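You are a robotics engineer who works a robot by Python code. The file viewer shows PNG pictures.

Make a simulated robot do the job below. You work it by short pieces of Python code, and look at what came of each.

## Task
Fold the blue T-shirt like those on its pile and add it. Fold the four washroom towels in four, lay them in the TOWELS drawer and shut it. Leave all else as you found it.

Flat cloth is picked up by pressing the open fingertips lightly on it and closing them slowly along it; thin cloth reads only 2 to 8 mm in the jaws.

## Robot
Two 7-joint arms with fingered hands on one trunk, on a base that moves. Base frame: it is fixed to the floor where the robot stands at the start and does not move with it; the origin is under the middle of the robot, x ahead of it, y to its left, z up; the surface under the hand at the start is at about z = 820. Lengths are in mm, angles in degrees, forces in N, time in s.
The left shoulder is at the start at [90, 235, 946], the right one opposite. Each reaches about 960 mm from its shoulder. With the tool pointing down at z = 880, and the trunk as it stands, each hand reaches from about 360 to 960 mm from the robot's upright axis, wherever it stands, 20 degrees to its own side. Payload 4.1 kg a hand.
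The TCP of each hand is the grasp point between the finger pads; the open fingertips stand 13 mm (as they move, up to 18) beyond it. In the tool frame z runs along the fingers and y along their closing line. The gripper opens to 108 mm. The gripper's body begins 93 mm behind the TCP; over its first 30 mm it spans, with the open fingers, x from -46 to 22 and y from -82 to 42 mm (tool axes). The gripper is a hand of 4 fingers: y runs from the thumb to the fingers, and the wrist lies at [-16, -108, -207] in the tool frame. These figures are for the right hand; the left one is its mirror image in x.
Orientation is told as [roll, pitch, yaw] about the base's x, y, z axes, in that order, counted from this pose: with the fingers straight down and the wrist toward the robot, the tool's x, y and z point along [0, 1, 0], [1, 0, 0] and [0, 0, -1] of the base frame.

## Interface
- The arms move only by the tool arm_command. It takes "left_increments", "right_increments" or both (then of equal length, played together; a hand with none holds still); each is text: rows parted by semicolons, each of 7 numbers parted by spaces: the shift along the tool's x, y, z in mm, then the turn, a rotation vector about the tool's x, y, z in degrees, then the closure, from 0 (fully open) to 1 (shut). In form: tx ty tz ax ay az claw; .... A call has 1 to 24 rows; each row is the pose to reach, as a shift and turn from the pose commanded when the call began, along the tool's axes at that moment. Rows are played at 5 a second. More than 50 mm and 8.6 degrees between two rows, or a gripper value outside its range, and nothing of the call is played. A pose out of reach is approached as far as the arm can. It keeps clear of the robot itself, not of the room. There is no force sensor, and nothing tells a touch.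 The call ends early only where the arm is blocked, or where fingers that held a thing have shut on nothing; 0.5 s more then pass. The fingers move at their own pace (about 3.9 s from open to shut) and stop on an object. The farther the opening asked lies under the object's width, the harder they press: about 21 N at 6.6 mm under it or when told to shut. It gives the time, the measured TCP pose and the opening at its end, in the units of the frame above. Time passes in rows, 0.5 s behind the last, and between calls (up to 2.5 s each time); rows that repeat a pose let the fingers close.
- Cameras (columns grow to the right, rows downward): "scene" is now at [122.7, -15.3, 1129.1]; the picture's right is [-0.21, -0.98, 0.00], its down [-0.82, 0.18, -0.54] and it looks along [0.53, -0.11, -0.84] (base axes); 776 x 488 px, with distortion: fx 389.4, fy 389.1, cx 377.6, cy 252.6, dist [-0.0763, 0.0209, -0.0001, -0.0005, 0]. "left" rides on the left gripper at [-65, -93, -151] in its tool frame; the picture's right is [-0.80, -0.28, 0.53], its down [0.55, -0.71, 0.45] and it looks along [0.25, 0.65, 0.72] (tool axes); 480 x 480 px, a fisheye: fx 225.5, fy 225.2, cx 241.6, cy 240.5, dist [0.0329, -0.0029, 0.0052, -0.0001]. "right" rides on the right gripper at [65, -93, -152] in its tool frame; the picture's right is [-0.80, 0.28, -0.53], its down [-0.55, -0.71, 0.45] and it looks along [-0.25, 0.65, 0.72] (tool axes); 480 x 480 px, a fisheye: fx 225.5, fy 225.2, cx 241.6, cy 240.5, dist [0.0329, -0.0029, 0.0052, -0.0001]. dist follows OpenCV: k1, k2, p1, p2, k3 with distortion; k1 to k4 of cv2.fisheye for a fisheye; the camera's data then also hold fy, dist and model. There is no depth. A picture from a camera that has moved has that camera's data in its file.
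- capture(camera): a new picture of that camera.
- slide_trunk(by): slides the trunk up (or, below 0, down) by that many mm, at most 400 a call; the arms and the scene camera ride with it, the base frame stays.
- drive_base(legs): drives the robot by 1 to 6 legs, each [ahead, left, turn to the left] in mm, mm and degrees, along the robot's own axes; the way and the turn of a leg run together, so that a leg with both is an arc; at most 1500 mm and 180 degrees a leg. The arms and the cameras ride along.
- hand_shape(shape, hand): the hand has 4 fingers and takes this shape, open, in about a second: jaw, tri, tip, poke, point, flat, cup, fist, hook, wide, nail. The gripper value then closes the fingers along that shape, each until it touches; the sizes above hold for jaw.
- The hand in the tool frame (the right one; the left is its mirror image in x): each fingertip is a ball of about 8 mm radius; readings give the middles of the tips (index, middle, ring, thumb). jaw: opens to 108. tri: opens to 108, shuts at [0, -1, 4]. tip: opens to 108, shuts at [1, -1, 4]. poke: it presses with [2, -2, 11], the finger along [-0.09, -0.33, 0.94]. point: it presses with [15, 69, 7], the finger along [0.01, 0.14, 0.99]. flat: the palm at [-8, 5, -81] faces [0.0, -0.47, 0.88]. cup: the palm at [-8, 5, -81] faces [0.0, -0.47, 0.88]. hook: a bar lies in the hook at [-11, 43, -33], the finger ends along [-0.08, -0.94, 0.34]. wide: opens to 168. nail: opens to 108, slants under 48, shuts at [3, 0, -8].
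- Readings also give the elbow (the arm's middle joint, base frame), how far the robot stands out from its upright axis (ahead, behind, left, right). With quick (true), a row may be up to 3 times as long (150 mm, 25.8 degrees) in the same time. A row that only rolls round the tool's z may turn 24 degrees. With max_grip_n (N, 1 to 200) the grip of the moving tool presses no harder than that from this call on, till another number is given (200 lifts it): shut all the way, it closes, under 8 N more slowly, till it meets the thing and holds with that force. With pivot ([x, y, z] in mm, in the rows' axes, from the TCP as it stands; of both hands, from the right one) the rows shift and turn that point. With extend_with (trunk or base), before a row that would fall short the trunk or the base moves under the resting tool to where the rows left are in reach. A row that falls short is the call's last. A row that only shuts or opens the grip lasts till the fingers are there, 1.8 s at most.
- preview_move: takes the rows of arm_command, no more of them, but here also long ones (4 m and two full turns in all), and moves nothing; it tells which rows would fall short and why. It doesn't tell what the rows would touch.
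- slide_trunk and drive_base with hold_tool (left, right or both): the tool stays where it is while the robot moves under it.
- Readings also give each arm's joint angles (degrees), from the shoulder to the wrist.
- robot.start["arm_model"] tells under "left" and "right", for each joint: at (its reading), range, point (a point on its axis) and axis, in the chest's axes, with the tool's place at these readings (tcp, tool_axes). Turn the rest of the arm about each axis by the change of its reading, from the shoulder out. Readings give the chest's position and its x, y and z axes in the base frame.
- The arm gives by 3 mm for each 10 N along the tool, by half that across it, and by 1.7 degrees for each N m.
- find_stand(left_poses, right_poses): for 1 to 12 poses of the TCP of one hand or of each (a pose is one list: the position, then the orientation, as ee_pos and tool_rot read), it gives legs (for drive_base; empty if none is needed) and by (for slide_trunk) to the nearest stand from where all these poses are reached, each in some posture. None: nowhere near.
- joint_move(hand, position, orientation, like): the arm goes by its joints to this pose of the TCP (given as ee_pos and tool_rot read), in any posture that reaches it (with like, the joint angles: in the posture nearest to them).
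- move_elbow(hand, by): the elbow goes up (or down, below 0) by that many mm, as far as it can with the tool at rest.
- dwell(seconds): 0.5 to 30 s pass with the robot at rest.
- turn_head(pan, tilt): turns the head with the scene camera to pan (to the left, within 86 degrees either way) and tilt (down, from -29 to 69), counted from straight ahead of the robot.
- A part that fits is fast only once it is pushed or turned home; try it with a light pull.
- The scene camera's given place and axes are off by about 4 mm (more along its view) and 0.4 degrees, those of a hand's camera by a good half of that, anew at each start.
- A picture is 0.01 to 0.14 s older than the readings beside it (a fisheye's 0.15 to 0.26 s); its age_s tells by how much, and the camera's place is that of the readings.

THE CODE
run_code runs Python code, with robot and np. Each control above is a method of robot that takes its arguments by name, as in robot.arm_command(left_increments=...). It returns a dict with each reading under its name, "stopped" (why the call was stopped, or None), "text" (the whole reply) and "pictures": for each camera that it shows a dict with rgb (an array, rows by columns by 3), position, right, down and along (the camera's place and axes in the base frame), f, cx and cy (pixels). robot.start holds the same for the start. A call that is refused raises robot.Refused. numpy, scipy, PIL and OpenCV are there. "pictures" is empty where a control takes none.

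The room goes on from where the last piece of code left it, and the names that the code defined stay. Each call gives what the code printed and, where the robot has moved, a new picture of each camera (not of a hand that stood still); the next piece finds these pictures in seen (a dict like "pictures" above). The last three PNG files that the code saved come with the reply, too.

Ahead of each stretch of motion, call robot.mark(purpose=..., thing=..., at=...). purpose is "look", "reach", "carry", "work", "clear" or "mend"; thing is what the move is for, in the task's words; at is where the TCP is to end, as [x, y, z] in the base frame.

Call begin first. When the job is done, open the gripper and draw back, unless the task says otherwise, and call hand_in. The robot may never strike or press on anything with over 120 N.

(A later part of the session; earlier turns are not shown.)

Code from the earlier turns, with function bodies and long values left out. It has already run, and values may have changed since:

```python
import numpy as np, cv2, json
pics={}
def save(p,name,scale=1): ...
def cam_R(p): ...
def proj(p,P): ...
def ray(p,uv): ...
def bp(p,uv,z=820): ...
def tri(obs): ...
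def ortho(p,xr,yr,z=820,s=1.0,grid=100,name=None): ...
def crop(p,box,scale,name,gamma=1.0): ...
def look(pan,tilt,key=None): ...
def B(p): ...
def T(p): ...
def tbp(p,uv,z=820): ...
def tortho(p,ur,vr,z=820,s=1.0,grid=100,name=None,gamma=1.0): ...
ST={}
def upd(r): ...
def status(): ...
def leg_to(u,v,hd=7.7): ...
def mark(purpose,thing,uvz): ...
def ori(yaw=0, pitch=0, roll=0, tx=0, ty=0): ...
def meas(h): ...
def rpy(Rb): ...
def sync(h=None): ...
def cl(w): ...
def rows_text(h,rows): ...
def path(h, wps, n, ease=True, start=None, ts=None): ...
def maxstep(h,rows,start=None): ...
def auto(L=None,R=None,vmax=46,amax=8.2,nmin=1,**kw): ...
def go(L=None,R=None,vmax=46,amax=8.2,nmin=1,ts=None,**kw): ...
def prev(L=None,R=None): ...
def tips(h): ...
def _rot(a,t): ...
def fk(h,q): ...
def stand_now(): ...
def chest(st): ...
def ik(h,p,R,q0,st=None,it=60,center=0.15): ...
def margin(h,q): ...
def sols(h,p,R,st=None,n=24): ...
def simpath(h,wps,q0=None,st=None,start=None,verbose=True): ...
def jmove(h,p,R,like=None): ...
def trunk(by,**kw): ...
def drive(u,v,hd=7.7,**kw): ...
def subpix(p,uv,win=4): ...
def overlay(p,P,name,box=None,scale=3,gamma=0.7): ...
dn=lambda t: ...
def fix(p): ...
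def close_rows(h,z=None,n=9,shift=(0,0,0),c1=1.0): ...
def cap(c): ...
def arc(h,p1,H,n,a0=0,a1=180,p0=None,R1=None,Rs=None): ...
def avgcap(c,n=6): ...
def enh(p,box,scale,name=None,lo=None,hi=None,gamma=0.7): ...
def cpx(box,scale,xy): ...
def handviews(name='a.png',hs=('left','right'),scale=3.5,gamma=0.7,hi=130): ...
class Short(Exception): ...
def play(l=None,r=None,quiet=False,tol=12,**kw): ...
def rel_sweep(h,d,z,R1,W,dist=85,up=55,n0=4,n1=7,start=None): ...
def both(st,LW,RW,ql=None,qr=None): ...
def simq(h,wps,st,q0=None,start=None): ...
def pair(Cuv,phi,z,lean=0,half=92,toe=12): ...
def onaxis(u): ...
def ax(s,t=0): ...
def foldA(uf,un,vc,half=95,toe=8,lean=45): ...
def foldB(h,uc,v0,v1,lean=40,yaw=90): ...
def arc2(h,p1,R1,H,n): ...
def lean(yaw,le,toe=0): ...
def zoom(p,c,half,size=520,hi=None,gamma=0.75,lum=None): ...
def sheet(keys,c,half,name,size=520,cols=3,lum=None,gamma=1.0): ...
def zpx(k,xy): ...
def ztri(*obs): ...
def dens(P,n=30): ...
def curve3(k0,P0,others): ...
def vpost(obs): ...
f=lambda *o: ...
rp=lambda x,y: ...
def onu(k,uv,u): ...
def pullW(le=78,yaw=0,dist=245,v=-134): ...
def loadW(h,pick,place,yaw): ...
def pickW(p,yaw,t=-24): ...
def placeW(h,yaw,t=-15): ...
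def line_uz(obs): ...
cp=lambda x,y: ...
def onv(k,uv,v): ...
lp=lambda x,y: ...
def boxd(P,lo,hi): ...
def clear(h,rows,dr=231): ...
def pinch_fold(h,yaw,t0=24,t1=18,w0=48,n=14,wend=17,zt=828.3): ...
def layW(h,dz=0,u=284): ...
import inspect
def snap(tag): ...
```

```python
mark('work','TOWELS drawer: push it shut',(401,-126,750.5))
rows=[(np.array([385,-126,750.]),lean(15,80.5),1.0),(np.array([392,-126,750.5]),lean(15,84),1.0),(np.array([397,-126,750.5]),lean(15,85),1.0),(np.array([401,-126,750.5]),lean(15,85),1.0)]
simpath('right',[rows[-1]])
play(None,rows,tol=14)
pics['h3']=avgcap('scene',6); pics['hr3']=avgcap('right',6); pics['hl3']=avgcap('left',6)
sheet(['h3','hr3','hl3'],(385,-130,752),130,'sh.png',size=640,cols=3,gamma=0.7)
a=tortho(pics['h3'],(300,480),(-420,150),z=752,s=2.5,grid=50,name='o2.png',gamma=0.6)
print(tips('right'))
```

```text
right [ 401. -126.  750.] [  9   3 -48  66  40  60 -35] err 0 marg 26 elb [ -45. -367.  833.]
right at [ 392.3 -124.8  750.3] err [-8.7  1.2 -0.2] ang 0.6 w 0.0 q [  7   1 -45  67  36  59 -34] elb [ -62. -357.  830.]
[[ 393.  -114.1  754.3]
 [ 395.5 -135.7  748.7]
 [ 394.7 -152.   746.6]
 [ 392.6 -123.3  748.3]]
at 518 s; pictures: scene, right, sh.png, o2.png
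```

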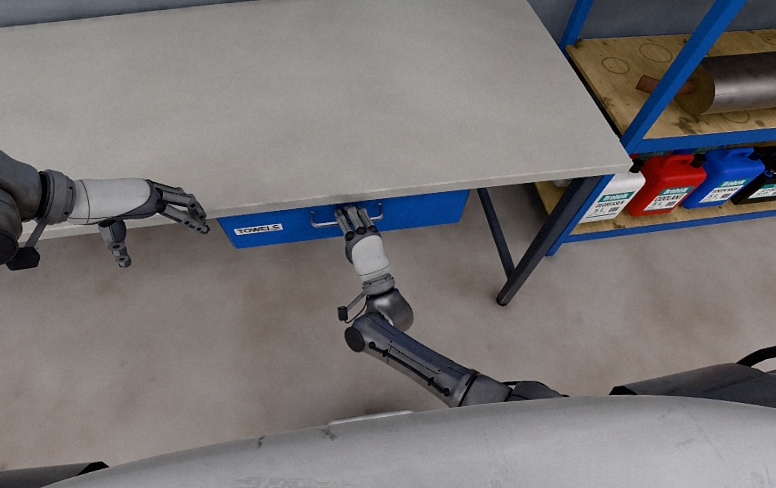

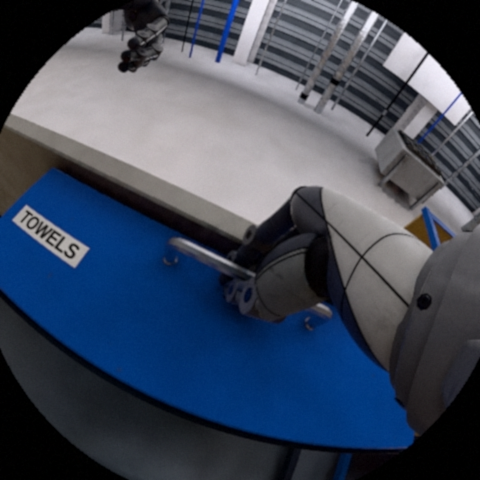

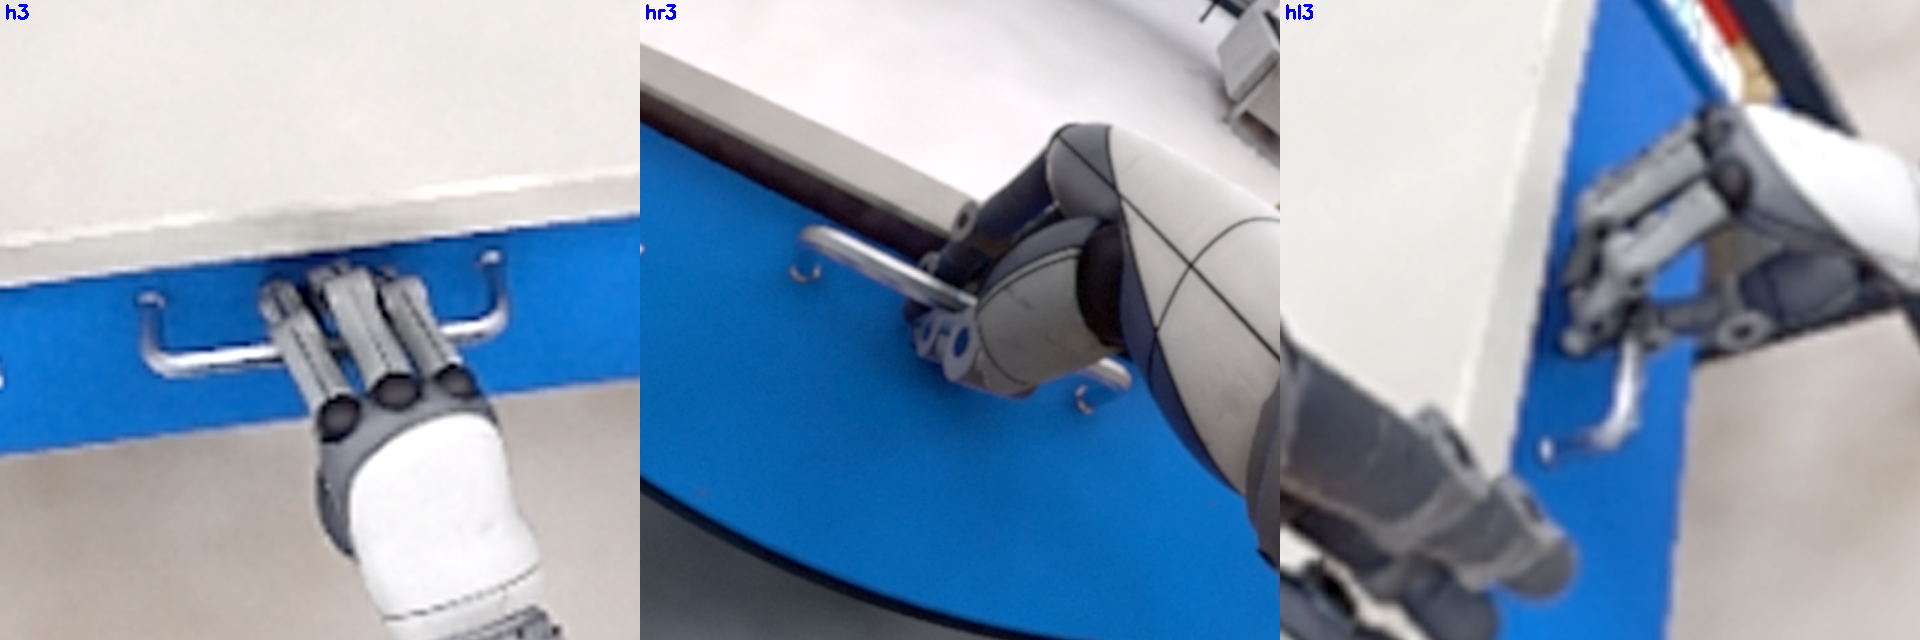

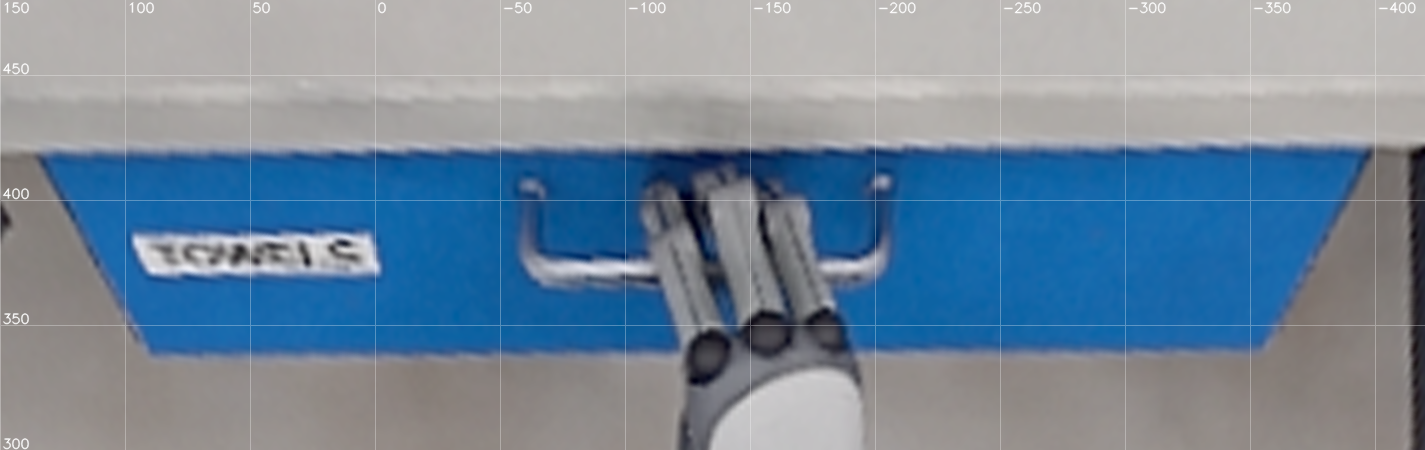

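```python
mark('clear','TOWELS drawer handle',(250,-150,765))
Rh=lean(15,85)
play(None,[(np.array([389,-126,750.5]),Rh,0.9),(np.array([384,-126,751.]),Rh,cl(30)),(np.array([382,-126,751.]),Rh,cl(32))])
print('opening',ST['right_grip_width'])
if ST['right_grip_width']<22:
    upd(robot.dwell(seconds=0.5)); print('opening',ST['right_grip_width'])
assert ST['right_grip_width']>=22
rows=path('right',[((345,-127,751),Rh,cl(34)),((310,-134,754),lean(15,82),cl(70)),((250,-150,765),lean(15,75),0.0)],9)
rows.append((rows[-1][0],rows[-1][1],0.0)) if False else None
print(maxstep('right',rows))
play(None,rows)
pics['h4']=avgcap('scene',6)
a=tortho(pics['h4'],(300,480),(-420,150),z=752,s=2.5,grid=50,name='o2.png',gamma=0.6)
status()
```

```text
right at [ 382.1 -124.9  750.2] err [ 0.1  1.1 -0.8] ang 0.2 w 20.8 q [  6   3 -46  70  36  59 -35] elb [ -71. -365.  827.]
opening 20.8
opening 33.2
(np.float64(18.4246932677054), np.float64(2.0384265741555727))
right at [ 249.8 -149.4  765.4] err [-0.2  0.6  0.4] ang 0.1 w 78.0 q [-18   8 -46 100  34  41 -43] elb [-233. -401.  838.]
left uvz [264.5 151.  899.7] rot [-0.1, -0.2, -54.3] w 104.0 q [ 46.  90. -70. 137.  76. -32.  -2.] elb [  -6.  472. 1236.]
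right uvz [ 249.8 -149.4  765.4] rot [-0.2, -75.1, 22.8] w 78.0 q [-18.   8. -46. 100.  34.  41. -43.] elb [-233. -401.  838.]
base uv [-198. -133.] hd 7.6 chest z 1206.9 t 522.3 stopped None
at 523 s; pictures: scene, right, o2.png
```

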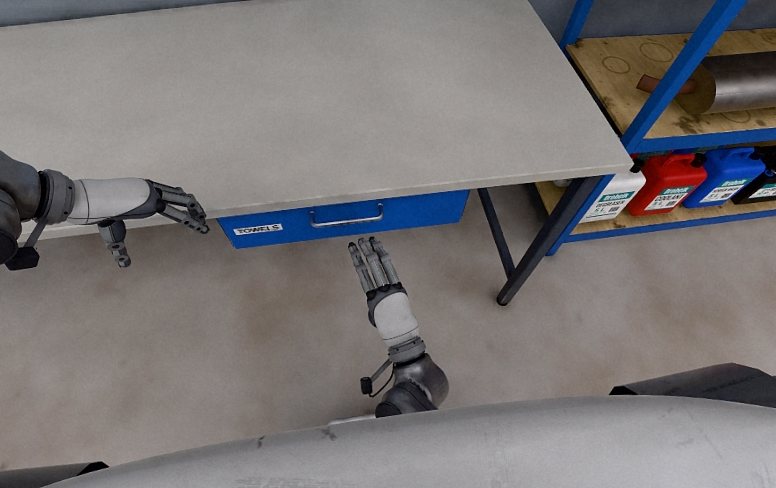

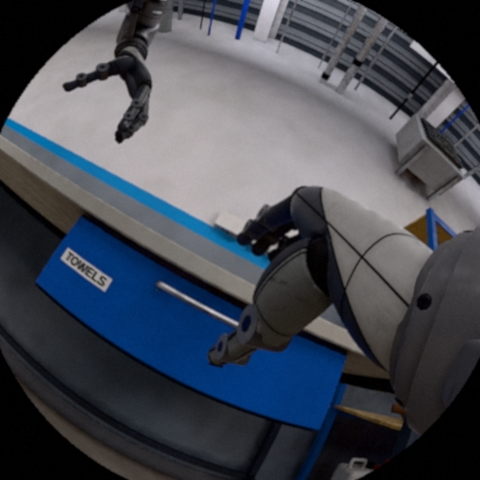

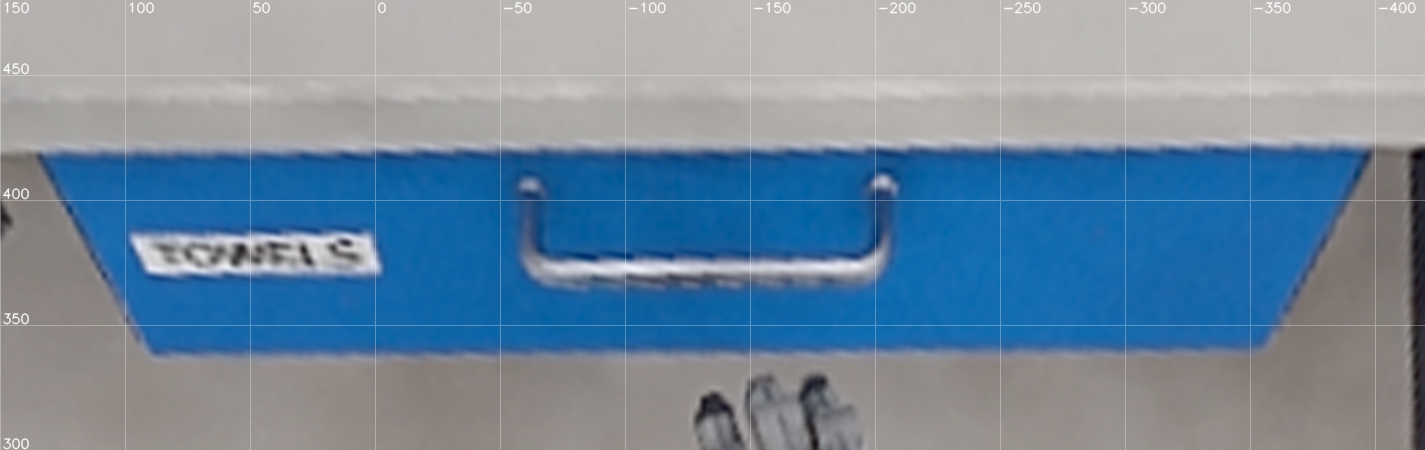

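Request:
hand_in()

```text
Handed in.
```

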